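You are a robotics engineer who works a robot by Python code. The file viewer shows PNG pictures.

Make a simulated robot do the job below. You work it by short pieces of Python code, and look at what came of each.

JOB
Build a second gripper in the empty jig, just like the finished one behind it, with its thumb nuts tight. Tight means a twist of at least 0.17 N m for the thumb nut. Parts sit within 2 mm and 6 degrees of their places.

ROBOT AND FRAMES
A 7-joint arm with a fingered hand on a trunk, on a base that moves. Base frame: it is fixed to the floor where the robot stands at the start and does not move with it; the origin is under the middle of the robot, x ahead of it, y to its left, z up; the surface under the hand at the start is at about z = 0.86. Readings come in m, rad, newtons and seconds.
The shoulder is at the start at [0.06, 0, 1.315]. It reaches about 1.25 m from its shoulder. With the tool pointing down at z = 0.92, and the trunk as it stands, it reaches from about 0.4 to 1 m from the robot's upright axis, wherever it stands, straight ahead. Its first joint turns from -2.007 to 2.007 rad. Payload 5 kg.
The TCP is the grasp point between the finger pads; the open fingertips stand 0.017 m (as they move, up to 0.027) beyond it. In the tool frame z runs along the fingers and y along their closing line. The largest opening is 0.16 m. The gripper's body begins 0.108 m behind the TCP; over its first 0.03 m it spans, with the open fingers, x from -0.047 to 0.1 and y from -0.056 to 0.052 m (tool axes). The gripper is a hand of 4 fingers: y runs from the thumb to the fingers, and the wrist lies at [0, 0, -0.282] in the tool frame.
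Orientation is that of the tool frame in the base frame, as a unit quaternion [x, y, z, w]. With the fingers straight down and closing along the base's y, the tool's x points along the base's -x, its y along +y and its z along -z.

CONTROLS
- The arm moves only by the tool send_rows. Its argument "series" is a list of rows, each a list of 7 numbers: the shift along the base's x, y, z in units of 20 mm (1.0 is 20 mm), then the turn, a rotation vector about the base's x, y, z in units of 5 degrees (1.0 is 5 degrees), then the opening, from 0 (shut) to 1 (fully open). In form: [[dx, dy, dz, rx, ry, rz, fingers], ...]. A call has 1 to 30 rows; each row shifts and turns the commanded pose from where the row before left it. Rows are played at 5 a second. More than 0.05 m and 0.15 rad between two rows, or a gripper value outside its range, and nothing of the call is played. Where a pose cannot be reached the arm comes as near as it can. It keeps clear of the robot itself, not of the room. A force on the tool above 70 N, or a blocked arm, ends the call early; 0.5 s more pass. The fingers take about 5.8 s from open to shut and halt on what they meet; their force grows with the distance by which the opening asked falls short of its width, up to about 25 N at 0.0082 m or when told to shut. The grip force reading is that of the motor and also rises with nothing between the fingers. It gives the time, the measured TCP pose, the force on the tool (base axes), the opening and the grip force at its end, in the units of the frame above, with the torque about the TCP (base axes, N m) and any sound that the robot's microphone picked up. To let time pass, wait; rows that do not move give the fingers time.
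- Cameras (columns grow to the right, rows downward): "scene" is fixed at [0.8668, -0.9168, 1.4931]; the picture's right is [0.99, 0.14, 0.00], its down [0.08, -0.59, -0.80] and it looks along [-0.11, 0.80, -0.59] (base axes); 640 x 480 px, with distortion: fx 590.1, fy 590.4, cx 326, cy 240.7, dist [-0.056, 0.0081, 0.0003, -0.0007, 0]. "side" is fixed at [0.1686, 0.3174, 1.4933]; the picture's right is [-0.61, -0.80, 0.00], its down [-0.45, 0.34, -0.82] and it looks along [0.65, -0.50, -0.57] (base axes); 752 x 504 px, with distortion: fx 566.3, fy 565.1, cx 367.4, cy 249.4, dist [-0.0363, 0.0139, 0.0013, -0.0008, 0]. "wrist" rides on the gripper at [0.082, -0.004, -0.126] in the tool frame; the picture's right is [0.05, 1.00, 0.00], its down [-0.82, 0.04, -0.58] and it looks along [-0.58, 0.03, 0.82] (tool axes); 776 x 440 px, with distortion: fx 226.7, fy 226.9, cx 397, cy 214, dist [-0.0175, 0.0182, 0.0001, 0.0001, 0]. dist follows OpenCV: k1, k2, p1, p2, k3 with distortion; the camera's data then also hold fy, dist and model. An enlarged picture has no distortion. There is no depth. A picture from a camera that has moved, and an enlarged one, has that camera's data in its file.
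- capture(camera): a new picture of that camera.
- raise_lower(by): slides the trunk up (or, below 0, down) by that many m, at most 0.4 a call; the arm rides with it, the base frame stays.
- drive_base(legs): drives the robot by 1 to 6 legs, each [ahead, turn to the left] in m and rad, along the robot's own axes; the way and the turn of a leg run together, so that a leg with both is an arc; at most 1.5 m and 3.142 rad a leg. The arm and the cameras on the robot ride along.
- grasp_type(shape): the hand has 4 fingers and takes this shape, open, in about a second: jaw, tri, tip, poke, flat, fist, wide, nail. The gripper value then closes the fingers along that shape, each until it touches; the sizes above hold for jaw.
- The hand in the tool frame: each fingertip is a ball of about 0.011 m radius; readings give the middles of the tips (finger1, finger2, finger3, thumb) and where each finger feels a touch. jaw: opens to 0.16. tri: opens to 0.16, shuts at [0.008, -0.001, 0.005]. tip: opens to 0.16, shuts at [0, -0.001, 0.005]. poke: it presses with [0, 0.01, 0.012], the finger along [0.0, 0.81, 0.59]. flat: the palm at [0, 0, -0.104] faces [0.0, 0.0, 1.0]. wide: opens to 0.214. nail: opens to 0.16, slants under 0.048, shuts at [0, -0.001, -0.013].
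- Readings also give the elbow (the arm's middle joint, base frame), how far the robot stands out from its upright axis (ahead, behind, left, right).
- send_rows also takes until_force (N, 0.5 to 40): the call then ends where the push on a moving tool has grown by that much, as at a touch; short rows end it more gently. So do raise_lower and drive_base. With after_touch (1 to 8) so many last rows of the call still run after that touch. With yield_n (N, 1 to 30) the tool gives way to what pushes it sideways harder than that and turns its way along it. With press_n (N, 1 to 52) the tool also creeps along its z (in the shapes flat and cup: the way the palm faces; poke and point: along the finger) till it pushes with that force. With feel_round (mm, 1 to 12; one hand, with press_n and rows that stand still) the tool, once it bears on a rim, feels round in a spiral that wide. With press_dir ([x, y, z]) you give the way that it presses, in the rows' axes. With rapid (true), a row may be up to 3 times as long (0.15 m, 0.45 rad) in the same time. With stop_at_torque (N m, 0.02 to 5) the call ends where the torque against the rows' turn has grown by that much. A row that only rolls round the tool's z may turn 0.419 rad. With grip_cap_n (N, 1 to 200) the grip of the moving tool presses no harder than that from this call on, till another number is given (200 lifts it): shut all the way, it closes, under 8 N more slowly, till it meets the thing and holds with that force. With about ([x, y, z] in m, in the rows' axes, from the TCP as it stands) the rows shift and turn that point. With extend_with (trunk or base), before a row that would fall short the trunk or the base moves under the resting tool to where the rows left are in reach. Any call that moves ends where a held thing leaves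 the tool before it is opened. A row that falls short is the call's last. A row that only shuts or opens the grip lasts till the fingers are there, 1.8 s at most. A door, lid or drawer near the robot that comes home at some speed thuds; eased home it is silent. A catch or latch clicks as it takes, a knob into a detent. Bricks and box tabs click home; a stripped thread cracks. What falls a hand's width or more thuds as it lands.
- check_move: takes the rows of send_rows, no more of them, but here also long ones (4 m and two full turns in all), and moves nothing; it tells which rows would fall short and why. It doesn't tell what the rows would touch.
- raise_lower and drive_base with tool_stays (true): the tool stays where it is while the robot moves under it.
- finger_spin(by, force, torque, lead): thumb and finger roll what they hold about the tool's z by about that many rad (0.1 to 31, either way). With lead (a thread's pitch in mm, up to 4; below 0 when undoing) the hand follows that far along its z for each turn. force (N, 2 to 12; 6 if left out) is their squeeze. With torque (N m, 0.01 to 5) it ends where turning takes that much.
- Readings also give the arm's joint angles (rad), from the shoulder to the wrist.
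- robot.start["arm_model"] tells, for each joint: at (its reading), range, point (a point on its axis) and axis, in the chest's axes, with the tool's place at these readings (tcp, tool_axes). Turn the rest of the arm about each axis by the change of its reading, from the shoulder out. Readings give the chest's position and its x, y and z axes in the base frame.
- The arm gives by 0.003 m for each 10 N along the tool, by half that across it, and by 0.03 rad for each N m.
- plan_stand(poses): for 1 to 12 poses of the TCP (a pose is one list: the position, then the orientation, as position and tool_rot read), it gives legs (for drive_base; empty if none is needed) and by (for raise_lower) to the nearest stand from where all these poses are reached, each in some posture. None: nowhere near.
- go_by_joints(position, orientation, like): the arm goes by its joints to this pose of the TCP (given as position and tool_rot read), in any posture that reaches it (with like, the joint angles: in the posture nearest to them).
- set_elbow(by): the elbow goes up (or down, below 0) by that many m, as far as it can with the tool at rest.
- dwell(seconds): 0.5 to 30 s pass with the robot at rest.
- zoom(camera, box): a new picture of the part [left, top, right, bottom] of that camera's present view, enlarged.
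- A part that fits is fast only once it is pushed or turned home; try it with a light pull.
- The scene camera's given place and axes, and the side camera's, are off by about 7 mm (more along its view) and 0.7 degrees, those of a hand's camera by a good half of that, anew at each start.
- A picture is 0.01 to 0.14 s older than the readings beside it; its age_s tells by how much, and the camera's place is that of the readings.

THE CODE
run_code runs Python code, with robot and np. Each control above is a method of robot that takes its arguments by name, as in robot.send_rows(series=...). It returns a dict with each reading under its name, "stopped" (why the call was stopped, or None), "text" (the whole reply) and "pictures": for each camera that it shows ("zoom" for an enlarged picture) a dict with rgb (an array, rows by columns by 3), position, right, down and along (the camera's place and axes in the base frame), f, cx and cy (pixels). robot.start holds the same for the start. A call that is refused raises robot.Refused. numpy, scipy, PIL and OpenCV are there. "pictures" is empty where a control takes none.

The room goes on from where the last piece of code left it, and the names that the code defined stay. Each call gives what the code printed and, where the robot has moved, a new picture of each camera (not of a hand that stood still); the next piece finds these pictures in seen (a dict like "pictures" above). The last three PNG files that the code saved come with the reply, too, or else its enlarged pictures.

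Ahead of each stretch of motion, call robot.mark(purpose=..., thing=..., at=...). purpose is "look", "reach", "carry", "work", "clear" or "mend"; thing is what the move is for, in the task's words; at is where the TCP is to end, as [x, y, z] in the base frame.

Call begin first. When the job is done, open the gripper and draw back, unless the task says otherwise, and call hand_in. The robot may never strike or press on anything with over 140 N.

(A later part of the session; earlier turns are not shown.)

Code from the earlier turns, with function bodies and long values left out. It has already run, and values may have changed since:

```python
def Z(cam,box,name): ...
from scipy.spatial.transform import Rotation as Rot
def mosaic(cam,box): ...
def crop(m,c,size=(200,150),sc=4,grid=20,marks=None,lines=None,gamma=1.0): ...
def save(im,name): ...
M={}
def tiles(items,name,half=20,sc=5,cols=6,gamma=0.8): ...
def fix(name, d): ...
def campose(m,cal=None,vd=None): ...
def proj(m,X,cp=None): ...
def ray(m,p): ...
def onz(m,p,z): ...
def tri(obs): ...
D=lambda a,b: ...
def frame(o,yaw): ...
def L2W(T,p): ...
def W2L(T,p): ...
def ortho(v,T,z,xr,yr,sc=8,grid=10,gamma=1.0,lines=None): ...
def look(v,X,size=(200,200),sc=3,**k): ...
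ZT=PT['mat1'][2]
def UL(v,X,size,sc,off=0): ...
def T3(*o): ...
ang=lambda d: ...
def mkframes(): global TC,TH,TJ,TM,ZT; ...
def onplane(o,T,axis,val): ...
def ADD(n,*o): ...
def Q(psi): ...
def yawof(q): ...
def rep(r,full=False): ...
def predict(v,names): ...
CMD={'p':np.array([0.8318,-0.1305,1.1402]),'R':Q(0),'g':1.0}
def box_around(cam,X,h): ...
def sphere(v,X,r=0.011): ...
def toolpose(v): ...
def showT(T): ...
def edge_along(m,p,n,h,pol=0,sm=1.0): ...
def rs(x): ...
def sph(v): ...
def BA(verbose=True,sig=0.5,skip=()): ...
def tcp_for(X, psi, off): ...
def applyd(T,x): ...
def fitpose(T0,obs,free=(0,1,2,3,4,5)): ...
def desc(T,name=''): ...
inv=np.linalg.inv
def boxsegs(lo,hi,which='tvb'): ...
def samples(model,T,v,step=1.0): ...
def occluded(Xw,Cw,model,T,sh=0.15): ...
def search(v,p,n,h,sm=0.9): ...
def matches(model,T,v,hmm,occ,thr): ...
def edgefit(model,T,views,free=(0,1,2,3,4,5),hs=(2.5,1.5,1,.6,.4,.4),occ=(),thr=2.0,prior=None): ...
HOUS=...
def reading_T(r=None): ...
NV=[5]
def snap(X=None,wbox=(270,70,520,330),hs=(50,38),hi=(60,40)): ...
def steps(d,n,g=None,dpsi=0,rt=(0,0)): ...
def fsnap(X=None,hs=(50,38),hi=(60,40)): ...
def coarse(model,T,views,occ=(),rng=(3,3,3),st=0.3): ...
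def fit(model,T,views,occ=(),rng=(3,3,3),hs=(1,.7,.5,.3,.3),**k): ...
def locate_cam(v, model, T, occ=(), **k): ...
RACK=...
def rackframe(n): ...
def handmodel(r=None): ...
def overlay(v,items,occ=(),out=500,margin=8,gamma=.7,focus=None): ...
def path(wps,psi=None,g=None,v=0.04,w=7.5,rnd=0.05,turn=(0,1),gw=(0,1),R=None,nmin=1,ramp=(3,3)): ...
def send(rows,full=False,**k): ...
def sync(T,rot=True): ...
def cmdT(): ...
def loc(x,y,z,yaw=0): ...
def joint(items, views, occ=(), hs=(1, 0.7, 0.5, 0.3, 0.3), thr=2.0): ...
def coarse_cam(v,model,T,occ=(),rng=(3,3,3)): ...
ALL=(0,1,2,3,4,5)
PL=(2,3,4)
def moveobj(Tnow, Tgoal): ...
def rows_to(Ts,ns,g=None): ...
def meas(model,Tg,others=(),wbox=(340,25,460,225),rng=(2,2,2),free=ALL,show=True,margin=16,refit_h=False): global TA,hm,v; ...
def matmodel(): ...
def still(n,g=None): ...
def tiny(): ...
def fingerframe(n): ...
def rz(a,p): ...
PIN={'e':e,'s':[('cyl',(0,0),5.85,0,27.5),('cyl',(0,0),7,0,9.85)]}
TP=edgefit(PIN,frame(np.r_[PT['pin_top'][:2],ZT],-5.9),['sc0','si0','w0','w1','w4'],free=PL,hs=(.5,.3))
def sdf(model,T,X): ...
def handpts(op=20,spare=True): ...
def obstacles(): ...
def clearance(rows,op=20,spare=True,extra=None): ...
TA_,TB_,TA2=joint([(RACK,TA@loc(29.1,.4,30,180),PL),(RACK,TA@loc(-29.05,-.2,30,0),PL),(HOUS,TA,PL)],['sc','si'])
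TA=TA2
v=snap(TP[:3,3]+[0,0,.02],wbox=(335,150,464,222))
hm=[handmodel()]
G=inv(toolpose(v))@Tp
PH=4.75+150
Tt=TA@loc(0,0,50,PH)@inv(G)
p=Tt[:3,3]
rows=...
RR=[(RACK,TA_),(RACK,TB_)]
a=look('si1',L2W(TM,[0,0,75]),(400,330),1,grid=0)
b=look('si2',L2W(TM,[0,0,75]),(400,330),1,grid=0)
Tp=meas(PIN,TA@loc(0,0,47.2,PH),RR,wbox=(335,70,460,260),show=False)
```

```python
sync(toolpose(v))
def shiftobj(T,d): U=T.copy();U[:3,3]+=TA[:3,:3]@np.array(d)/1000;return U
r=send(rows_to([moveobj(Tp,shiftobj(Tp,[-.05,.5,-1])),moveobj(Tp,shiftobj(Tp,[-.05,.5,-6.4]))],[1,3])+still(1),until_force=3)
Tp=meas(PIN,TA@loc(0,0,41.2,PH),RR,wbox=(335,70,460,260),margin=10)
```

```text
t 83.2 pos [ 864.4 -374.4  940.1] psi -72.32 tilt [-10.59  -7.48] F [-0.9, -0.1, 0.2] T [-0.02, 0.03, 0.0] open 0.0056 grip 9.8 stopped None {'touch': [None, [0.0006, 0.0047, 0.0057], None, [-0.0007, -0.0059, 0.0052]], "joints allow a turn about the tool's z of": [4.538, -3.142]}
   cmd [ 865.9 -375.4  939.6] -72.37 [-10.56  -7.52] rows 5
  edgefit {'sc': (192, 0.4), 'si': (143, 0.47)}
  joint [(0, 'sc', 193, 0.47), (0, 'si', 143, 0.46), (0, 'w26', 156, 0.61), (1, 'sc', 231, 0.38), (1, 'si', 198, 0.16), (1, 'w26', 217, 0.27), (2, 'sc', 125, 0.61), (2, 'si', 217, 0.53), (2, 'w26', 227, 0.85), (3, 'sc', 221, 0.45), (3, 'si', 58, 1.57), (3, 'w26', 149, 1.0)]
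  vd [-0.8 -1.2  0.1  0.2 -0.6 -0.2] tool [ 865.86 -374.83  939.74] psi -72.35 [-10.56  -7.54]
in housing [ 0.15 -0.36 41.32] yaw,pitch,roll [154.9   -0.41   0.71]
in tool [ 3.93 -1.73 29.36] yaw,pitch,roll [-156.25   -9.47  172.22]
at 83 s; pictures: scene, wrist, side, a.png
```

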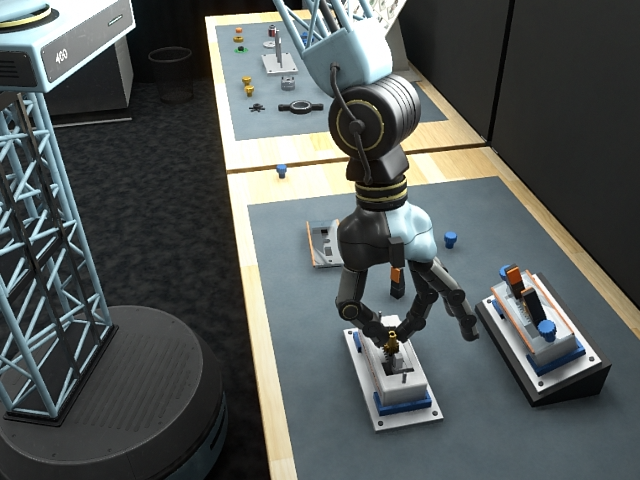

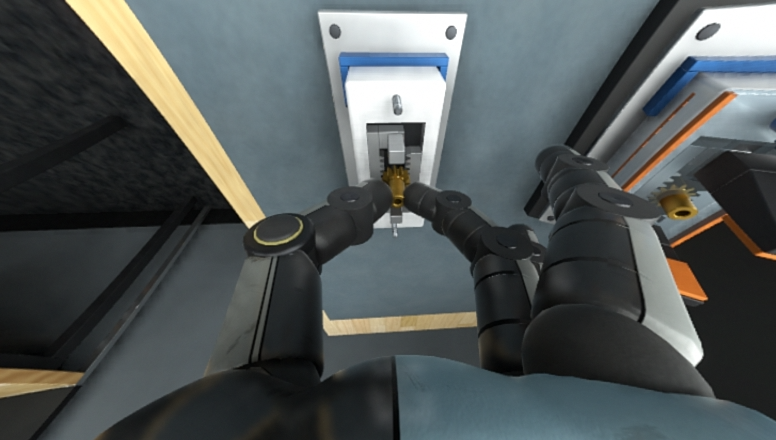

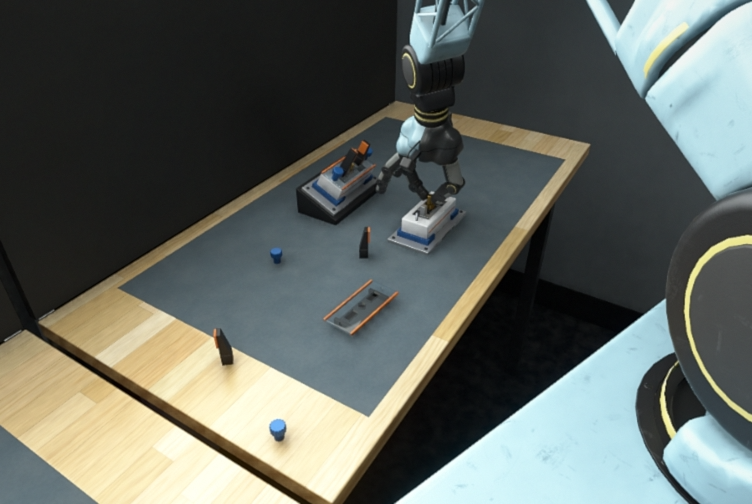

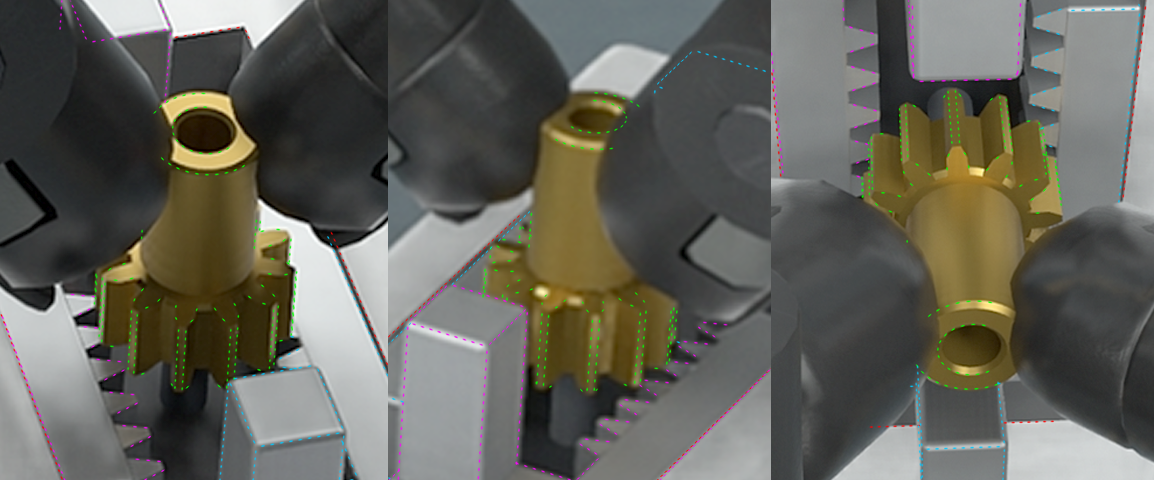

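```python
sync(toolpose(v))
r=send(rows_to([moveobj(Tp,shiftobj(Tp,[-.15,.2,-.6])),moveobj(Tp,shiftobj(Tp,[-.15,.2,-3.6])),moveobj(Tp,shiftobj(Tp,[-.15,.2,-7.6]))],[1,3,2])+still(1),until_force=2.5)
Tp=meas(PIN,TA@loc(0,0,33.7 if not r['stopped'] else 39,PH),RR,wbox=(335,70,460,260),margin=10)
```

```text
t 84.9 pos [ 865.3 -376.1  930.2] psi -72.32 tilt [-10.59  -7.48] F [-0.5, -0.3, -1.1] T [-0.03, 0.05, 0.02] open 0.0056 grip 9.7 stopped None {'touch': [None, [0.0004, 0.005, 0.0062], None, [-0.0002, -0.0055, 0.005]], "joints allow a turn about the tool's z of": [4.538, -3.142]}
   cmd [ 865.7 -375.   932.1] -72.35 [-10.56  -7.54] rows 7
  edgefit {'sc': (111, 0.4), 'si': (95, 0.41)}
  joint [(0, 'sc', 112, 0.42), (0, 'si', 95, 0.46), (0, 'w27', 96, 0.57), (1, 'sc', 221, 0.4), (1, 'si', 174, 0.17), (1, 'w27', 227, 0.34), (2, 'sc', 135, 0.74), (2, 'si', 181, 0.56), (2, 'w27', 212, 0.93), (3, 'sc', 209, 0.38), (3, 'si', 65, 0.66), (3, 'w27', 183, 0.97)]
  vd [-0.7 -1.1  0.1 -0.7  1.  -0. ] tool [ 866.08 -375.    931.52] psi -72.34 [-10.61  -7.53]
in housing [-0.04 -0.4  33.2 ] yaw,pitch,roll [154.62  -0.44   0.69]
in tool [ 3.97 -1.82 29.24] yaw,pitch,roll [-155.96   -9.44  172.16]
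at 85 s; pictures: scene, wrist, side, a.png
```

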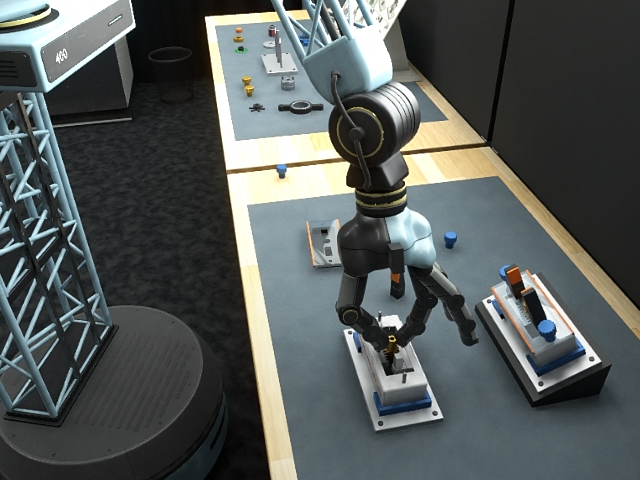

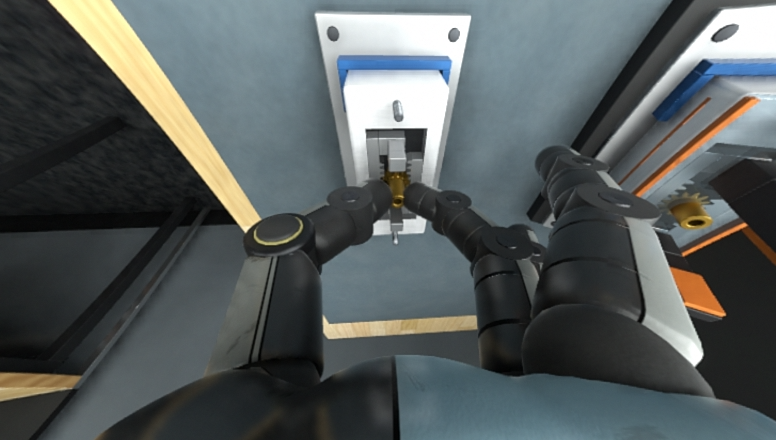

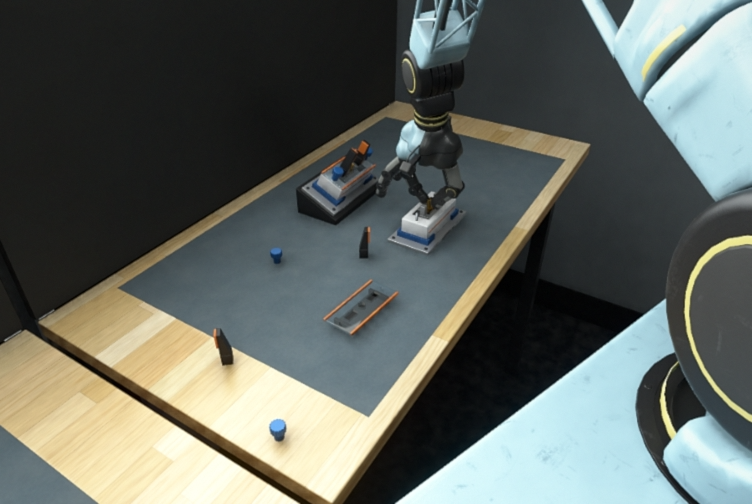

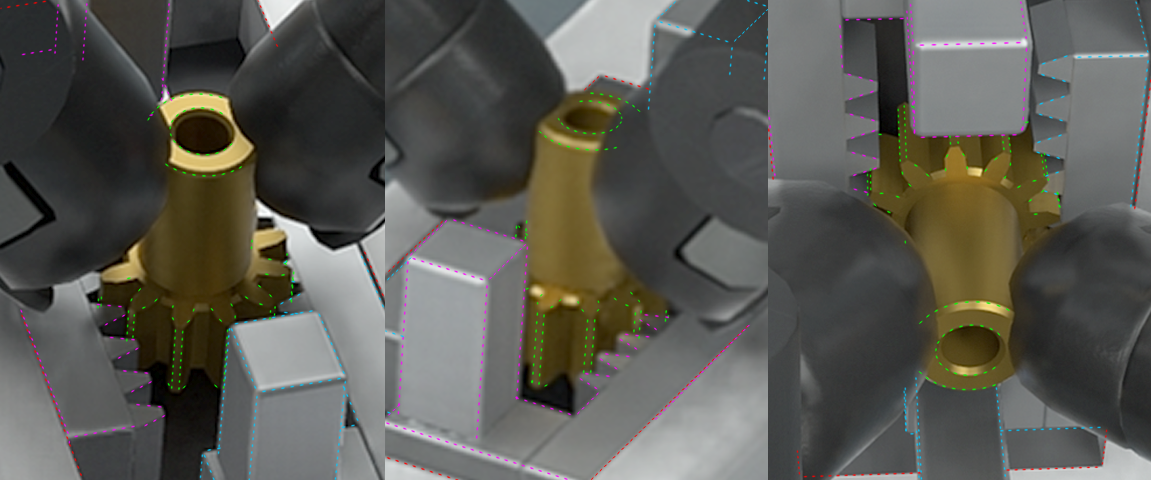

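```python
sync(toolpose(v))
Tg=shiftobj(Tp,[0,.15,-.4]); Tg[:3,:3]=Rot.from_euler('z',-7,degrees=True).as_matrix()@Tp[:3,:3]
rows=rows_to([moveobj(Tp,Tg)],[3])+still(1); clearance(rows,10)
robot.mark(purpose='work',thing='pinion',at=CMD['p'].tolist())
r=send(rows)
robot.mark(purpose='clear',thing='pinion',at=(CMD['p']+[0,0,.05]).tolist())
r=send([[0,0,0,0,0,0,0.017/0.16]])
Tp=meas(PIN,TA@loc(0,0,30,PH-7),[],wbox=(335,70,460,260),show=False,rng=(.6,.6,3))
TP,TA_,TB_,TA2=joint([(PIN,Tp,ALL),(RACK,shiftobj(TA_,[.7,0,0]),ALL),(RACK,shiftobj(TB_,[-.7,0,0]),ALL),(HOUS,TA,PL)],['sc','si',v],hm); desc(inv(TA)@TA2,'h moved'); TA=TA2; desc(inv(TA)@TA_,'rackA'); desc(inv(TA)@TB_,'rackB'); desc(inv(TA)@TP,'pinion')
RR=[(RACK,TA_),(RACK,TB_)]
save(np.hstack([overlay(u,[(PIN,TP),(HOUS,TA)]+RR,hm,out=400,margin=18) for u in ['sc','si',v]]),'a')
```

```text
{'model': (28.5, 2, 'spare'), 'housing': (3.1, 3, 'thumb'), 'rackA': (3.4, 3, 'thumb'), 'rackB': (6.6, 3, 'finger'), 'pin': (27.8, 2, 'spare')} rows 4
t 86.1 pos [ 866.5 -375.2  932.2] psi -79.58 tilt [-11.33  -6.25] F [0.0, 0.0, -0.4] T [0.01, 0.02, -0.01] open 0.0056 grip 10.3 stopped None {'touch': [None, [0.0003, 0.0049, 0.0058], None, [0.0007, -0.006, 0.0048]], "joints allow a turn about the tool's z of": [4.363, -3.142]}
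   cmd [ 866.2 -375.   931.1] -79.34 [-11.45  -6.18] rows 4
t 87.6 pos [ 866.6 -375.3  932.4] psi -79.57 tilt [-11.42  -6.18] F [0.1, 0.0, 0.1] T [-0.02, 0.03, -0.03] open 0.017 grip 0.0 stopped None {'mean force': [-0.18, 0.18, -0.26], "joints allow a turn about the tool's z of": [4.363, -3.142]}
   cmd [ 866.2 -375.   931.1] -79.34 [-11.45  -6.18] rows 1
  edgefit {'sc': (224, 0.56), 'si': (157, 0.63)}
  joint [(0, 'sc', 220, 0.57), (0, 'si', 158, 0.59), (0, 'w28', 163, 0.68), (1, 'sc', 245, 0.48), (1, 'si', 221, 0.22), (1, 'w28', 234, 0.28)]
  vd [-1.2 -0.6  0.8 -1.  -0.4  0.3] tool [ 866.54 -375.83  931.9 ] psi -79.71 [-11.36  -6.1 ]
in housing [-0.14 -0.01 29.73] yaw,pitch,roll [148.55  -0.44  -0.22]
in tool [ 5.5  -2.43 32.81] yaw,pitch,roll [-157.28   -9.52  171.5 ]
  joint [(0, 'sc', 174, 0.48), (0, 'si', 107, 0.46), (0, 'w28', 149, 0.73), (1, 'sc', 159, 0.51), (1, 'si', 196, 0.53), (1, 'w28', 251, 0.51), (2, 'sc', 219, 0.46), (2, 'si', 121, 1.12), (2, 'w28', 208, 0.65), (3, 'sc', 235, 0.46), (3, 'si', 220, 0.2), (3, 'w28', 234, 0.28)]
  vd [-1.2 -0.1  0.6 -1.1 -0.4  0.3] tool [ 866.53 -375.87  931.92] psi -79.68 [-11.36  -6.11]
h moved [-0.04  0.02  0.  ] yaw,pitch,roll [ 0.02 -0.    0.  ]
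rackA [29.26  0.28 29.91] yaw,pitch,roll [-180.     -0.24   -0.15]
rackB [-29.85  -0.29  29.84] yaw,pitch,roll [-0.4   0.02 -0.3 ]
pinion [-0.11 -0.04 29.75] yaw,pitch,roll [148.61  -0.39  -0.18]
at 88 s; pictures: scene, wrist, side, a.png
```

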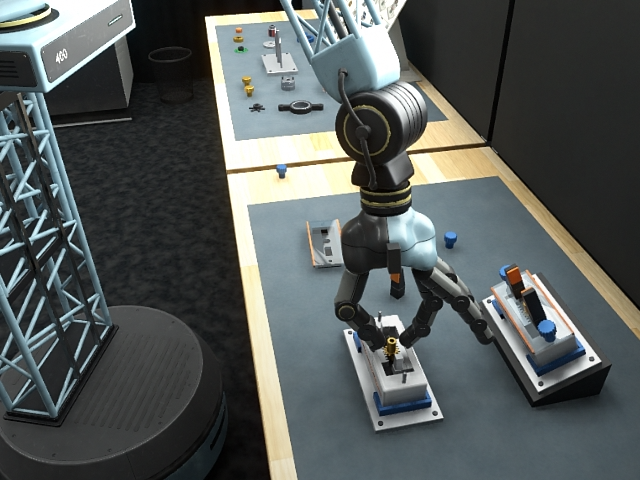

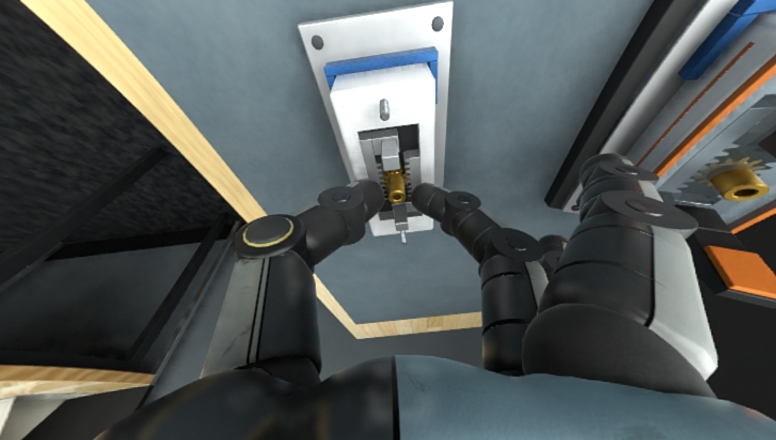

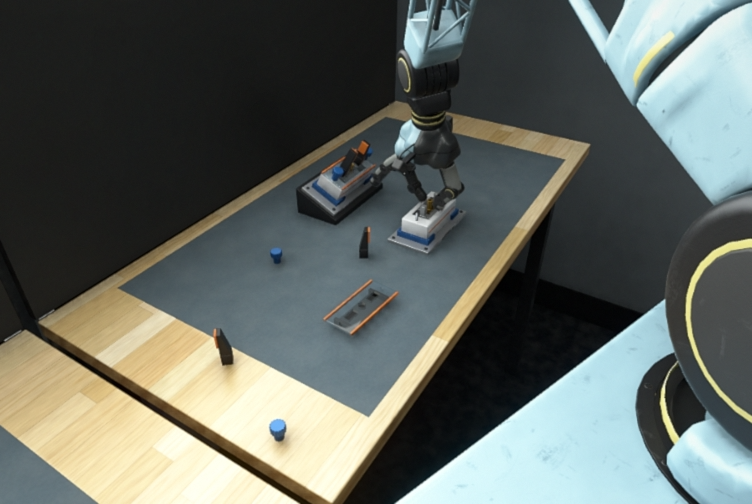

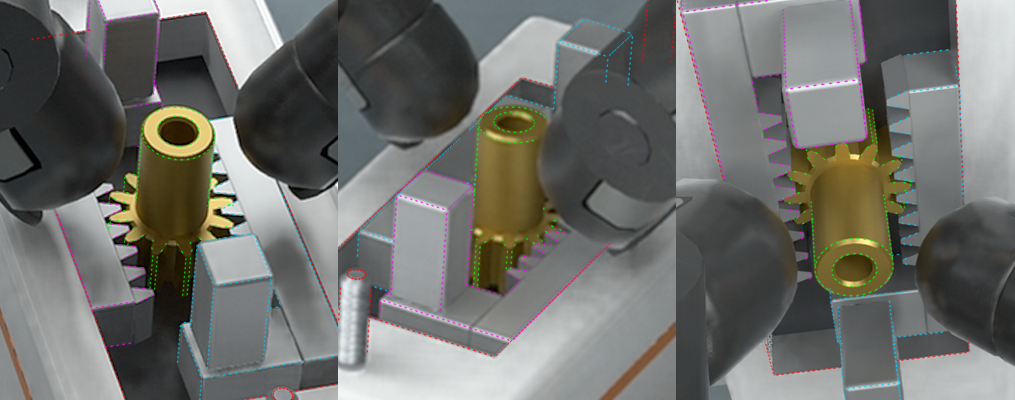

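```python
sync(toolpose(v))
COV={'e':[('circ',(0,0,5),6.65),('circ',(55.77,0,5),3),('circ',(-55.77,0,5),3)]+boxsegs((17,-5.65,0),(41.8,5.65,5),'t')+boxsegs((-41.8,-5.65,0),(-17,5.65,5),'t'),'s':[('box',(-63.7,26,0),(63.7,28.9,5)),('box',(-63.7,-28.9,0),(63.7,-26,5))]}
COV['e']+=boxsegs((-63.7,26,0),(63.7,28.9,5),'tb')+boxsegs((-63.7,-28.9,0),(63.7,-26,5),'tb')
TCv=edgefit(COV,TC@loc(0,0,14),['sc0','si0','w0','w1'],hs=(.7,.5,.3)); desc(TCv,'cover'); desc(inv(TC)@TCv)
psi=ang(TCv[:,0])-180; tgt=tcp_for(L2W(TCv,[0,0,2.5]),psi,[0,0,5.1])
p=CMD['p']; up=np.array([0.83,-0.325,ZT+0.125])
rows=path([[p[0],p[1],ZT+0.120],up],psi=psi,g=0.04/0.16,v=0.022,rnd=0.025,turn=(0.25,1),gw=(0.3,1),ramp=(3,2)); clearance(rows)
robot.mark(purpose='clear',thing='pinion',at=up.tolist())
r=send(rows)
robot.mark(purpose='reach',thing='cover',at=tgt.tolist())
r=robot.grasp_type(shape='jaw'); rep(r); CMD['g']=1.0
rows=path([tgt+[0,0,.085],tgt+[0,0,.028]],psi=psi,g=0.076/0.16,v=0.021,gw=(0,0.01),rnd=0.04)+still(1,0.076/.16); clearance(rows,130,False)
r=send(rows); print(r['fingertips'])
v=snap(L2W(TA,[0,0,50]),wbox=(335,60,460,260),hs=(50,62)); hm=[handmodel()]
coarse_cam(v,COV,TCv,hm); joint([(COV,TCv,())],[v],hm); Tt=toolpose(v); desc(inv(Tt)@TCv,'in tool')
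save(np.hstack([overlay(v,[(COV,TCv)],hm,out=400,margin=6),overlay('si0',[(COV,TCv)],out=400,margin=6)]),'a')
```

```text
edgefit {'sc0': (981, 0.2), 'si0': (967, 0.17), 'w0': (987, 0.18), 'w1': (968, 0.37)}
cover [ 740.51 -110.93  874.6 ] yaw,pitch,roll [105.21  -0.01   0.03]
 [-0.04 -0.1  13.96] yaw,pitch,roll [-0.01 -0.01  0.03]
{'model': (20.4, 2, 'spare'), 'housing': (5.5, 0, 'thumb'), 'rackA': (6.1, 0, 'thumb'), 'rackB': (10.0, 0, 'finger'), 'pin': (3.3, 0, 'thumb')} rows 7
t 89.5 pos [ 828.9 -323.3  986. ] psi -74.73 tilt [-0.07 -0.09] F [-0.1, 0.4, -0.5] T [-0.01, 0.03, 0.0] open 0.0379 grip 0.1 stopped None {"joints allow a turn about the tool's z of": [4.538, -2.967]}
   cmd [ 830.  -325.   985.6] -74.79 [0. 0.] rows 7
t 90.4 pos [ 828.9 -323.7  985.8] psi -74.73 tilt [0. 0.] F [-0.7, 0.2, 0.6] T [0.02, -0.01, 0.0] open 0.1593 grip 0.0 stopped None {}
{} rows 17
t 94.0 pos [ 737.7 -110.   909.7] psi -74.73 tilt [0. 0.] F [0.6, -0.7, 0.0] T [0.0, 0.0, -0.01] open 0.0755 grip 0.1 stopped None {"joints allow a turn about the tool's z of": [4.538, -3.491]}
   cmd [ 740.5 -110.9  910.2] -74.79 [-0.  0.] rows 17
[[0.0294, 0.0475, 0.0063], [-0.0003, 0.0487, 0.0055], [-0.0297, 0.0481, 0.0054], [0.0002, -0.0509, 0.0036]]
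  joint [(0, 'w29', 977, 0.17)]
  vd [ 0.1 -0.7  0.6  1.   0.5 -1.9] tool [ 740.19 -110.04  910.42] psi -74.78 [ 0.04 -0.07]
in tool [-0.95  0.03 35.82] yaw,pitch,roll [   0.01   -0.01 -179.89]
at 94 s; pictures: scene, wrist, side, a.png
```

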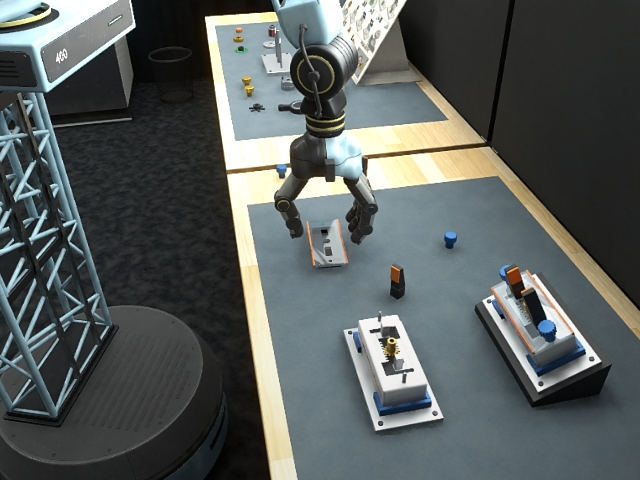

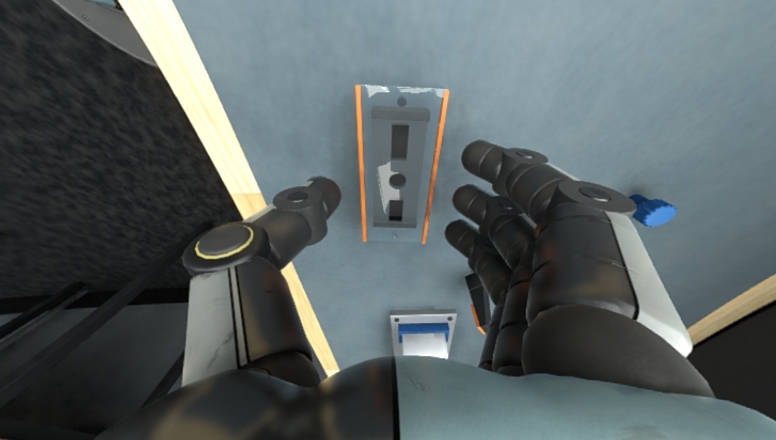

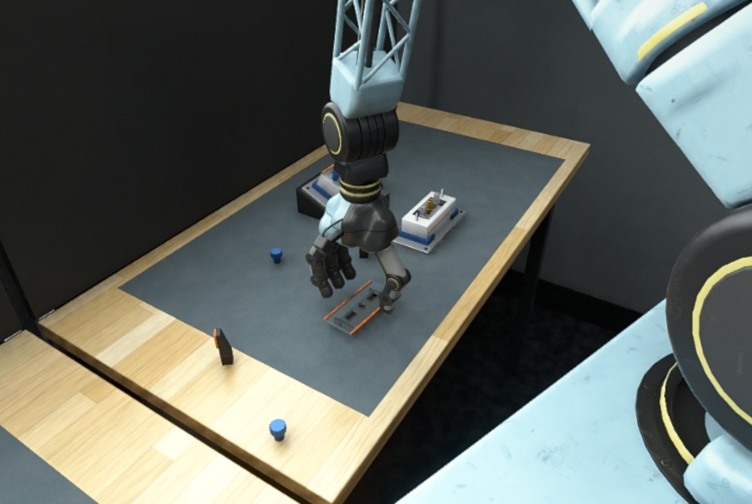

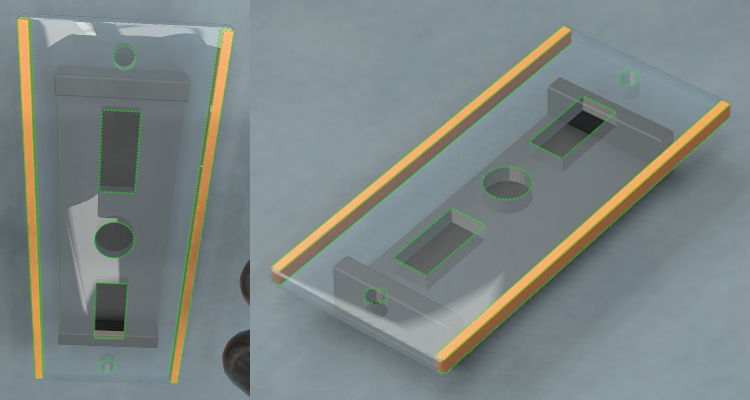

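```python
TP,TA_,TB_,TA2=joint([(PIN,TP,ALL),(RACK,TA_,ALL),(RACK,TB_,ALL),(HOUS,TA,PL)],['sc','si']); desc(inv(TA)@TA2,'h moved'); TA=TA2; desc(inv(TA)@TA_,'rackA'); desc(inv(TA)@TB_,'rackB'); desc(inv(TA)@TP,'pinion')
for T_,z in [(TA_,29.6),(TB_,29.6),(TP,28)]: print(W2L(TA,L2W(T_,[0,0,z])))
im0=overlay('sc',[(PIN,TP),(HOUS,TA),(RACK,TA_),(RACK,TB_)],out=450,margin=35)
sync(Tt)
tgt=tcp_for(L2W(TCv,[0,0,2.5]),psi,[0,0,4.6])
r=send(path([tgt+[0,0,.012],tgt],psi=psi,g=0.068/0.16,v=0.009,gw=(0.3,1),ramp=(2,3))+still(1,.068/.16))
v='w%d'%NV[0];NV[0]+=1; M[v]=mosaic('wrist',(335,60,464,280)); hm=[handmodel()]
coarse_cam(v,COV,TCv,hm); joint([(COV,TCv,())],[v],hm); Tt=toolpose(v); e=W2L(Tt,L2W(TCv,[0,0,2.5])); print(e)
if 3.9<e[2]<5.6 and abs(e[1])<1.5:
    r=send([[0,0,0,0,0,0,0]],grip_cap_n=12); print(r['fingertips'])
    robot.mark(purpose='carry',thing='cover',at=L2W(TA,[0,0,48]).tolist())
    r=send(steps([0,0,.002],1)+steps([0,0,.010],2))
save(im0,'a')
```

```text
joint [(0, 'sc', 178, 0.5), (0, 'si', 146, 0.45), (1, 'sc', 244, 0.48), (1, 'si', 228, 0.45), (2, 'sc', 244, 0.28), (2, 'si', 216, 1.06), (3, 'sc', 308, 0.46), (3, 'si', 303, 0.15)]
h moved [ 0.03 -0.02 -0.  ] yaw,pitch,roll [-0.02  0.   -0.  ]
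rackA [29.35  0.71 29.84] yaw,pitch,roll [-179.53   -0.06   -0.86]
rackB [-29.97  -0.29  29.95] yaw,pitch,roll [ 0.01  0.11 -0.17]
pinion [-0.3  -0.01 29.78] yaw,pitch,roll [148.58  -0.8   -0.03]
[29.3908  0.2641 59.4329]
[-29.9165  -0.2066  59.5463]
[ 0.0229 -0.2307 57.7752]
t 95.5 pos [ 741.2 -111.5  880.2] psi -74.73 tilt [0. 0.] F [0.3, -0.1, -0.6] T [0.01, 0.0, 0.01] open 0.0682 grip 0.1 stopped None {"joints allow a turn about the tool's z of": [4.538, -3.491]}
   cmd [ 740.5 -110.9  881.7] -74.79 [ 0. -0.] rows 6
  joint [(0, 'w30', 979, 0.19)]
  vd [ 0.4 -0.7  1.1  1.1  0.2  0.8] tool [ 741.53 -110.94  880.68] psi -74.78 [ 0.01 -0.05]
[ 0.2836 -0.9845  3.58  ]
at 96 s; pictures: scene, wrist, side, a.png
```

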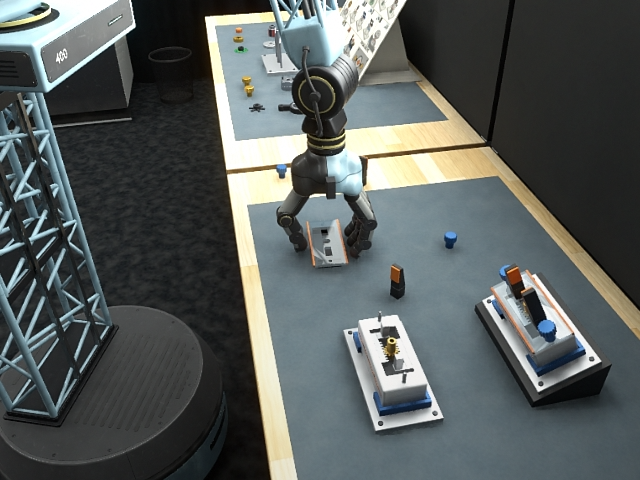

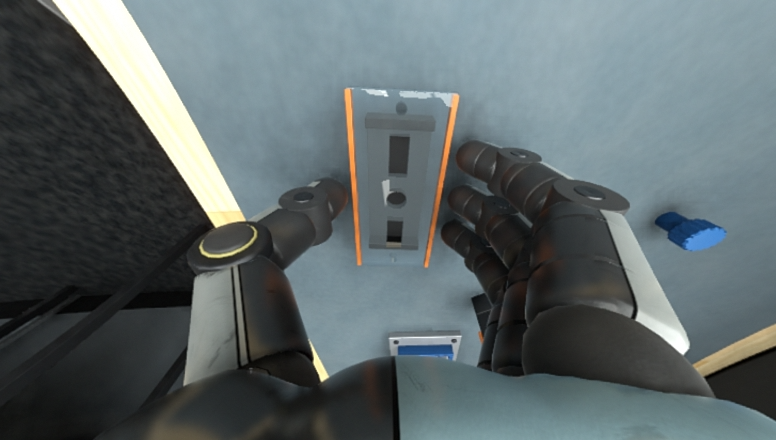

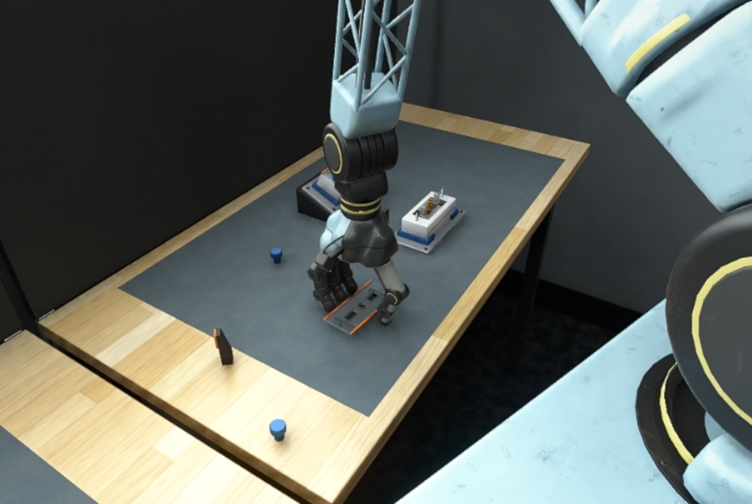

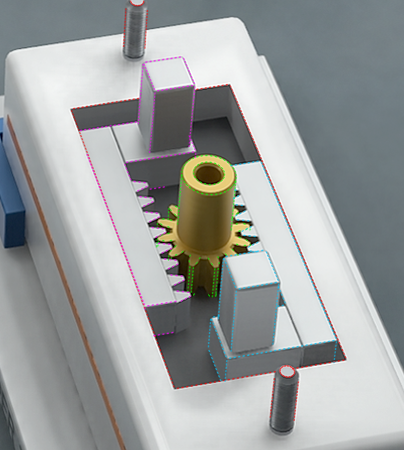

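```python
sync(Tt)
r=send(steps([-.0006,0,.0008],1)+[[0,0,0,0,0,0,0]],grip_cap_n=12); print(r['fingertips'])
assert r['finger_force']>9 and r['opening']>0.05
robot.mark(purpose='carry',thing='cover',at=L2W(TA,[0,0,48]).tolist())
r=send(steps([0,0,.002],1)+steps([0,0,.010],2))
v=snap(wbox=(335,60,464,280)); hm=[handmodel()]
Tg=TCv.copy();Tg[2,3]+=.012
Tc=fit(COV,Tg,['sc','si'],hm,hs=(1.5,1,.7,.5,.3)); coarse_cam(v,COV,Tc,hm); Tc,=joint([(COV,Tc,ALL)],['sc','si',v],hm); desc(Tc); G=inv(toolpose(v))@Tc; desc(G,'in tool')
save(np.hstack([overlay(u,[(COV,Tc)],hm,out=400,margin=10) for u in ['sc','si',v]]),'a')
```

```text
t 97.1 pos [ 741.  -111.2  881.3] psi -74.73 tilt [0. 0.] F [0.4, -0.1, 0.1] T [0.02, -0.01, -0.04] open 0.0535 grip 11.8 stopped None {'touch': [[0.0298, 0.0293, 0.0058], [-0.0003, 0.0295, 0.0059], [-0.0303, 0.0298, 0.0059], [-0.0002, -0.0292, 0.0032]], "joints allow a turn about the tool's z of": [4.538, -3.491]}
   cmd [ 740.9 -110.9  881.5] -74.78 [ 0.01 -0.05] rows 2
[[0.03, 0.0377, 0.006], [0.0, 0.0368, 0.0061], [-0.0299, 0.0375, 0.0052], [0.0, -0.0387, 0.004]]
t 98.1 pos [ 738.7 -110.   894.1] psi -74.73 tilt [-0.07 -0.09] F [0.1, 0.2, 0.1] T [0.01, 0.0, 0.01] open 0.0535 grip 12.4 stopped None {'touch': [[0.0306, 0.0282, 0.0058], [0.0007, 0.0279, 0.0052], [-0.0308, 0.0279, 0.0062], [0.0004, -0.0297, 0.0042]], "joints allow a turn about the tool's z of": [4.538, -3.491]}
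   cmd [ 740.9 -110.9  893.5] -74.78 [ 0.01 -0.05] rows 3
  edgefit {'sc': (858, 0.18), 'si': (695, 0.24)}
  joint [(0, 'sc', 857, 0.18), (0, 'si', 695, 0.25), (0, 'w31', 918, 0.24)]
  vd [-0.1  0.4 -0.1  1.  -0.  -0.4] tool [ 740.14 -111.38  893.81] psi -74.77 [ 0.03 -0.09]
 [ 739.45 -111.29  887.26] yaw,pitch,roll [105.29  -0.06   0.4 ]
in tool [ 0.26 -0.66  6.55] yaw,pitch,roll [  -0.06    0.06 -179.5 ]
at 98 s; pictures: scene, wrist, side, a.png
```

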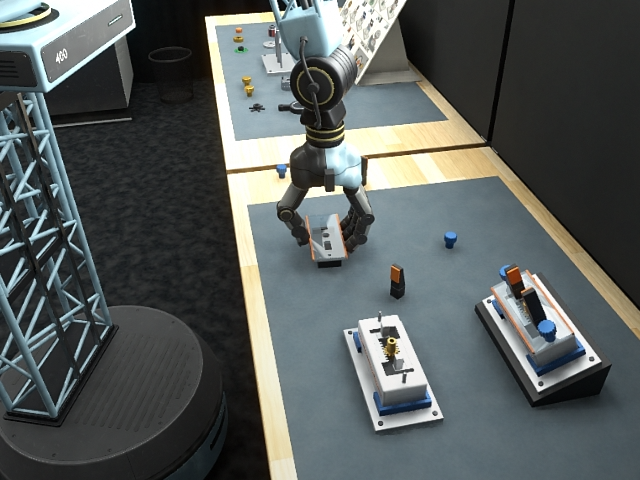

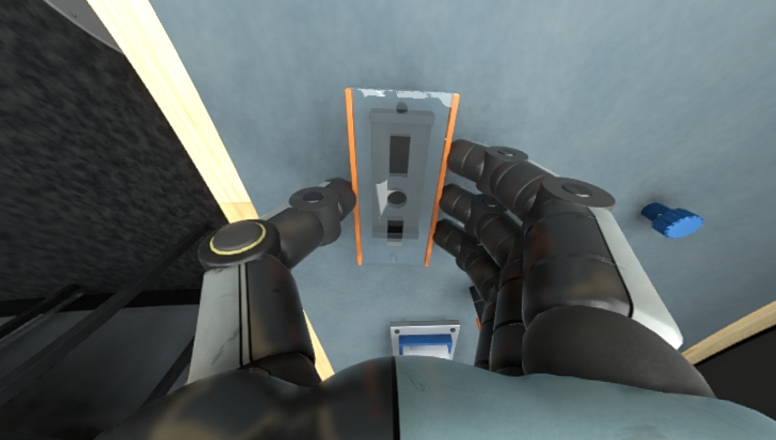

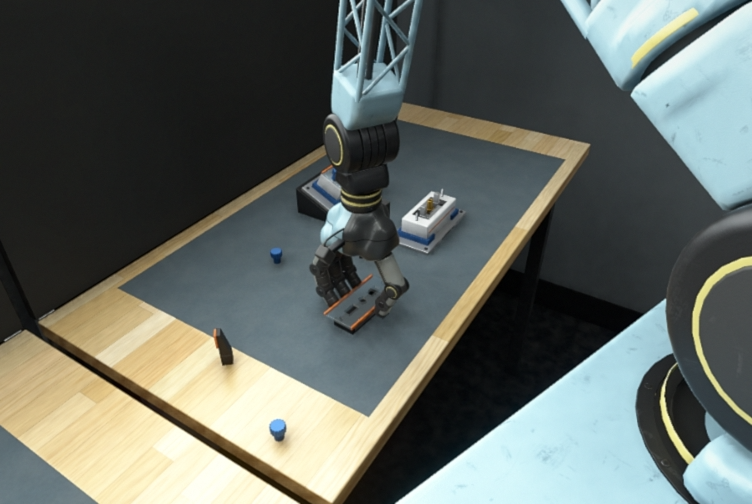

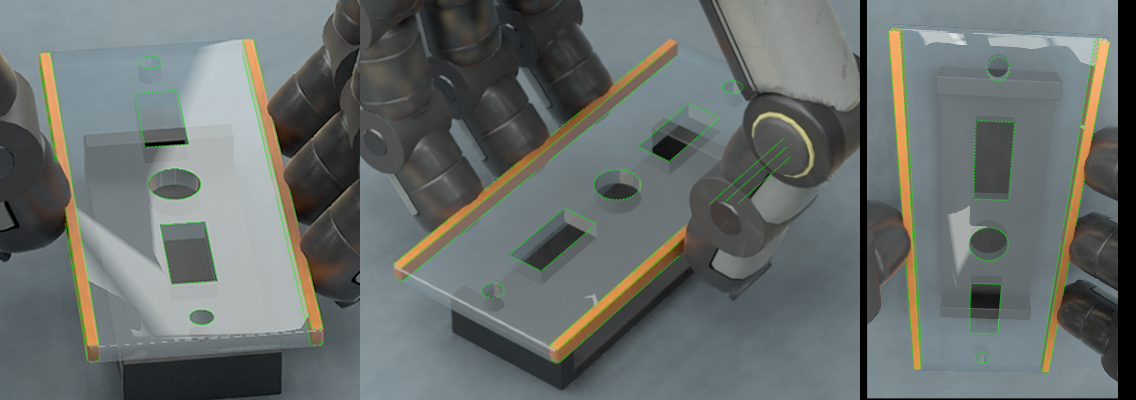

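```python
sync(toolpose(v)); CMD['p']+=np.array([.0004,.0002,0])
Tt=TA@loc(0,0,64)@inv(G); p=Tt[:3,3]
rows=path([[CMD['p'][0],CMD['p'][1],ZT+.105],[p[0],p[1],ZT+.110],p],R=Rot.from_matrix(Tt[:3,:3]),v=0.026,rnd=0.04,turn=(0.1,0.85),ramp=(5,6))+still(1)
clearance(rows,56,False,extra=np.array([[x,y,6.5,0] for x in np.linspace(-64,64,33) for y in(-29,-10,0,10,29)]))
r=send(rows)
RR=[(RACK,TA_),(RACK,TB_),(PIN,TP)]
Tc=meas(COV,TA@loc(0,0,64),RR,wbox=(335,60,464,280),rng=(3,3,3),margin=5)
```

```text
{'housing': (8.0, 19, 'held'), 'rackA': (4.6, 19, 'held'), 'rackB': (4.5, 19, 'held'), 'pin': (6.7, 18, 'held'), 'cover': (2.7, 0, 'thumb'), 'table': (16.8, 0, 'thumb')} rows 20
t 102.4 pos [ 866.2 -375.5  938.9] psi -69.89 tilt [ 0.27 -0.61] F [-0.6, -0.2, -0.2] T [-0.03, 0.0, -0.01] open 0.0535 grip 12.2 stopped None {'touch': [[0.0299, 0.0286, 0.0059], [-0.0001, 0.0281, 0.006], [-0.0301, 0.028, 0.0063], [-0.0003, -0.0299, 0.0039]], "joints allow a turn about the tool's z of": [4.538, -2.793]}
   cmd [ 867.2 -377.4  939.4] -69.94 [ 0.19 -0.55] rows 20
  edgefit {'sc': (857, 0.28), 'si': (719, 0.22)}
  joint [(0, 'sc', 857, 0.29), (0, 'si', 719, 0.21), (0, 'w32', 897, 0.27), (1, 'sc', 227, 0.52), (1, 'si', 267, 0.18), (1, 'w32', 304, 0.75), (2, 'sc', 181, 0.45), (2, 'si', 171, 0.61), (2, 'w32', 261, 0.75), (3, 'sc', 206, 0.33), (3, 'si', 175, 1.05), (3, 'w32', 241, 0.48), (4, 'sc', 132, 0.48), (4, 'si', 104, 0.45), (4, 'w32', 175, 0.7)]
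  vd [ 0.8 -0.5  0.6 -0.   0.6 -0.7] tool [ 866.05 -375.82  938.76] psi -69.97 [ 0.31 -0.41]
in housing [ 2.    0.6  63.49] yaw,pitch,roll [-0.03 -0.27  0.07]
in tool [ 0.33 -0.67  6.41] yaw,pitch,roll [  -0.06    0.17 -179.52]
at 102 s; pictures: scene, wrist, side, a.png
```

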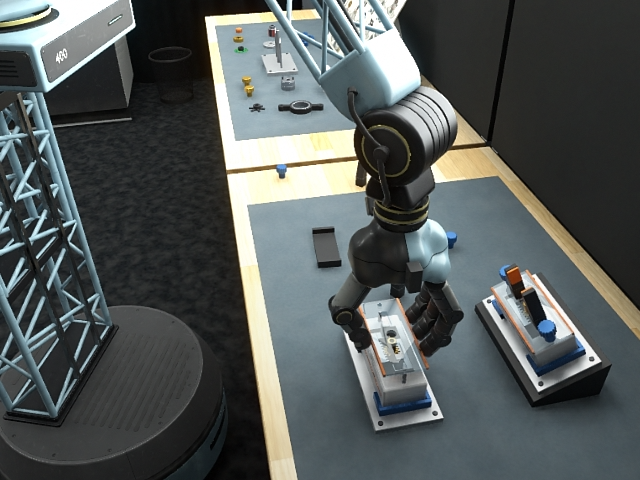

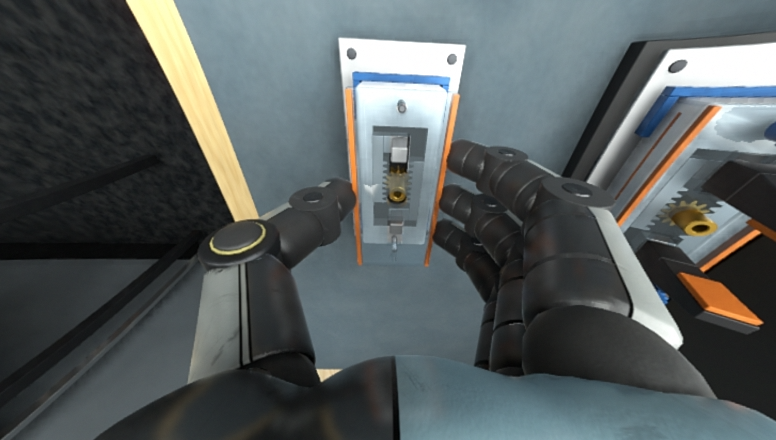

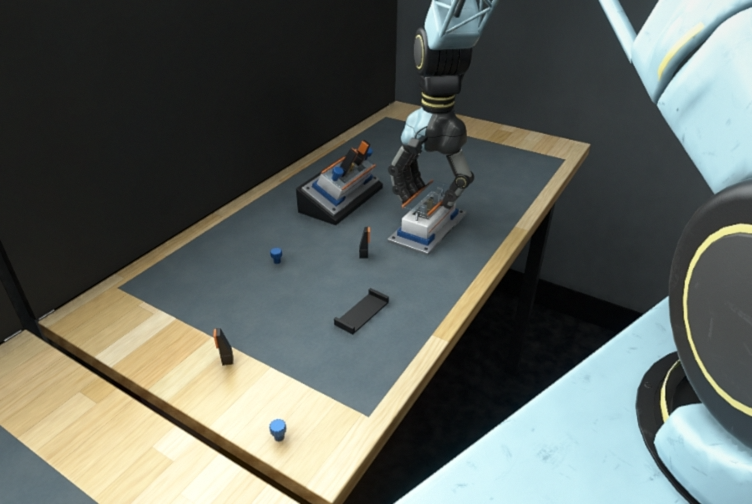

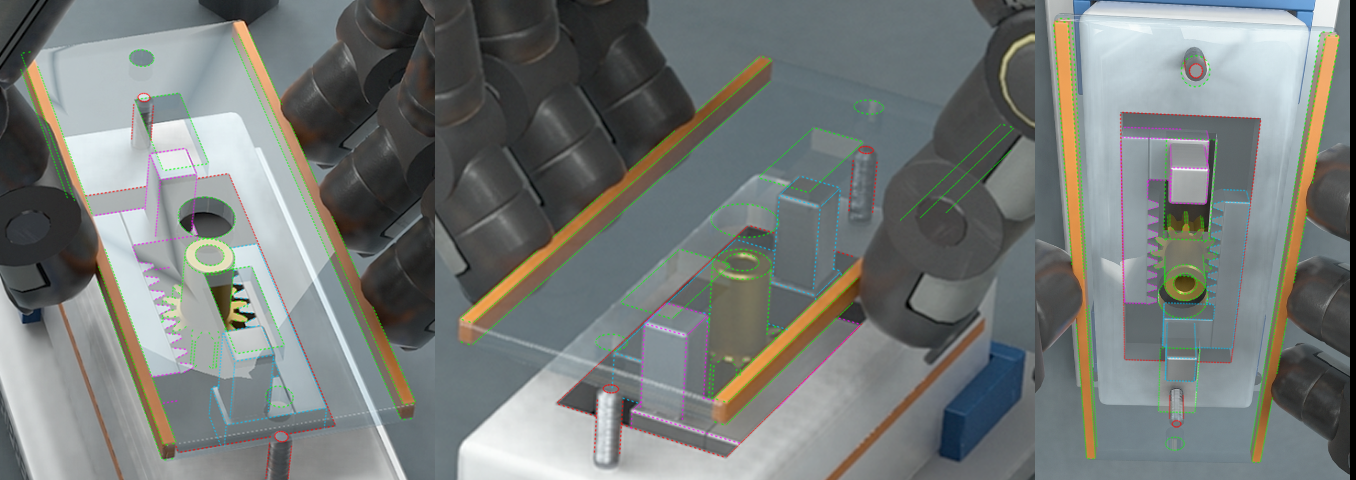

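```python
VERB=[False]
import builtins
def quiet(f):
    def g(*a,**k):
        import io,contextlib
        b=io.StringIO()
        with contextlib.redirect_stdout(b): o=f(*a,**k)
        for l in b.getvalue().splitlines():
            if not l.startswith(('  joint','  edgefit')): print(l)
        return o
    return g
meas=quiet(meas)
sync(toolpose(v))
r=send(rows_to([moveobj(Tc,TA@loc(0.1,0.05,61))],[2])+still(2))
Tc=meas(COV,TA@loc(0,0,61),RR,wbox=(335,60,464,280),show=False); tiny()
e=(inv(TA)@Tc)[:3,3]*1000
if abs(e[0])<0.7 and abs(e[1])<0.6:
    sync(toolpose(v))
    r=send(rows_to([moveobj(Tc,shiftobj(Tc,[-.7*e[0],-.7*e[1],-.5])),moveobj(Tc,shiftobj(Tc,[-.7*e[0],-.7*e[1],54-e[2]])),moveobj(Tc,shiftobj(Tc,[-.7*e[0],-.7*e[1],45-e[2]]))],[1,5,3])+still(1),until_force=2.5)
    Tc=meas(COV,TA@loc(0,0,45 if not r['stopped'] else e[2]+(r['position'][2]-toolpose(v)[2,3])*1000),RR,wbox=(335,60,464,280),margin=5)
```

```text
t 103.3 pos [ 867.7 -378.2  936.6] psi -69.89 tilt [-0.07 -0.51] F [0.5, -0.4, -0.3] T [-0.01, 0.0, 0.01] open 0.0535 grip 11.9 stopped None {'mean force': [-0.06, -0.06, -1.14], 'touch': [[0.0302, 0.0279, 0.0058], [-0.0002, 0.0275, 0.0063], [-0.0304, 0.0277, 0.0059], [-0.0004, -0.0294, 0.0039]], "joints allow a turn about the tool's z of": [4.538, -2.793]}
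   cmd [ 867.2 -377.4  936.3] -69.94 [ 0.08 -0.57] rows 4
  vd [ 1.7  0.1  0.9  0.   0.6 -0.3] tool [ 867.07 -377.65  936.48] psi -69.99 [ 0.05 -0.52]
in housing [-0.08  0.28 61.2 ] yaw,pitch,roll [-0.05 -0.01  0.13]
in tool [ 0.35 -0.68  6.42] yaw,pitch,roll [  -0.05    0.19 -179.45]
t 105.5 pos [ 868.7 -379.   920.4] psi -69.89 tilt [-0.07 -0.51] F [0.1, 0.8, 0.3] T [0.03, 0.01, 0.03] open 0.0535 grip 12.0 stopped None {'touch': [[0.0294, 0.0284, 0.0065], [0.0003, 0.028, 0.0067], [-0.0292, 0.0279, 0.006], [0.0, -0.0304, 0.0041]], "joints allow a turn about the tool's z of": [4.538, -2.793]}
   cmd [ 867.2 -377.5  920.3] -69.99 [ 0.05 -0.52] rows 10
  vd [-0.2 -1.7  1.1  0.6 -0.3 -1.3] tool [ 868.17 -378.17  921.34] psi -69.94 [-0.12 -0.51]
in housing [-0.83 -0.52 46.06] yaw,pitch,roll [0.   0.1  0.13]
in tool [ 0.5  -0.71  6.42] yaw,pitch,roll [  -0.06    0.23 -179.51]
at 106 s; pictures: scene, wrist, side, a.png
```

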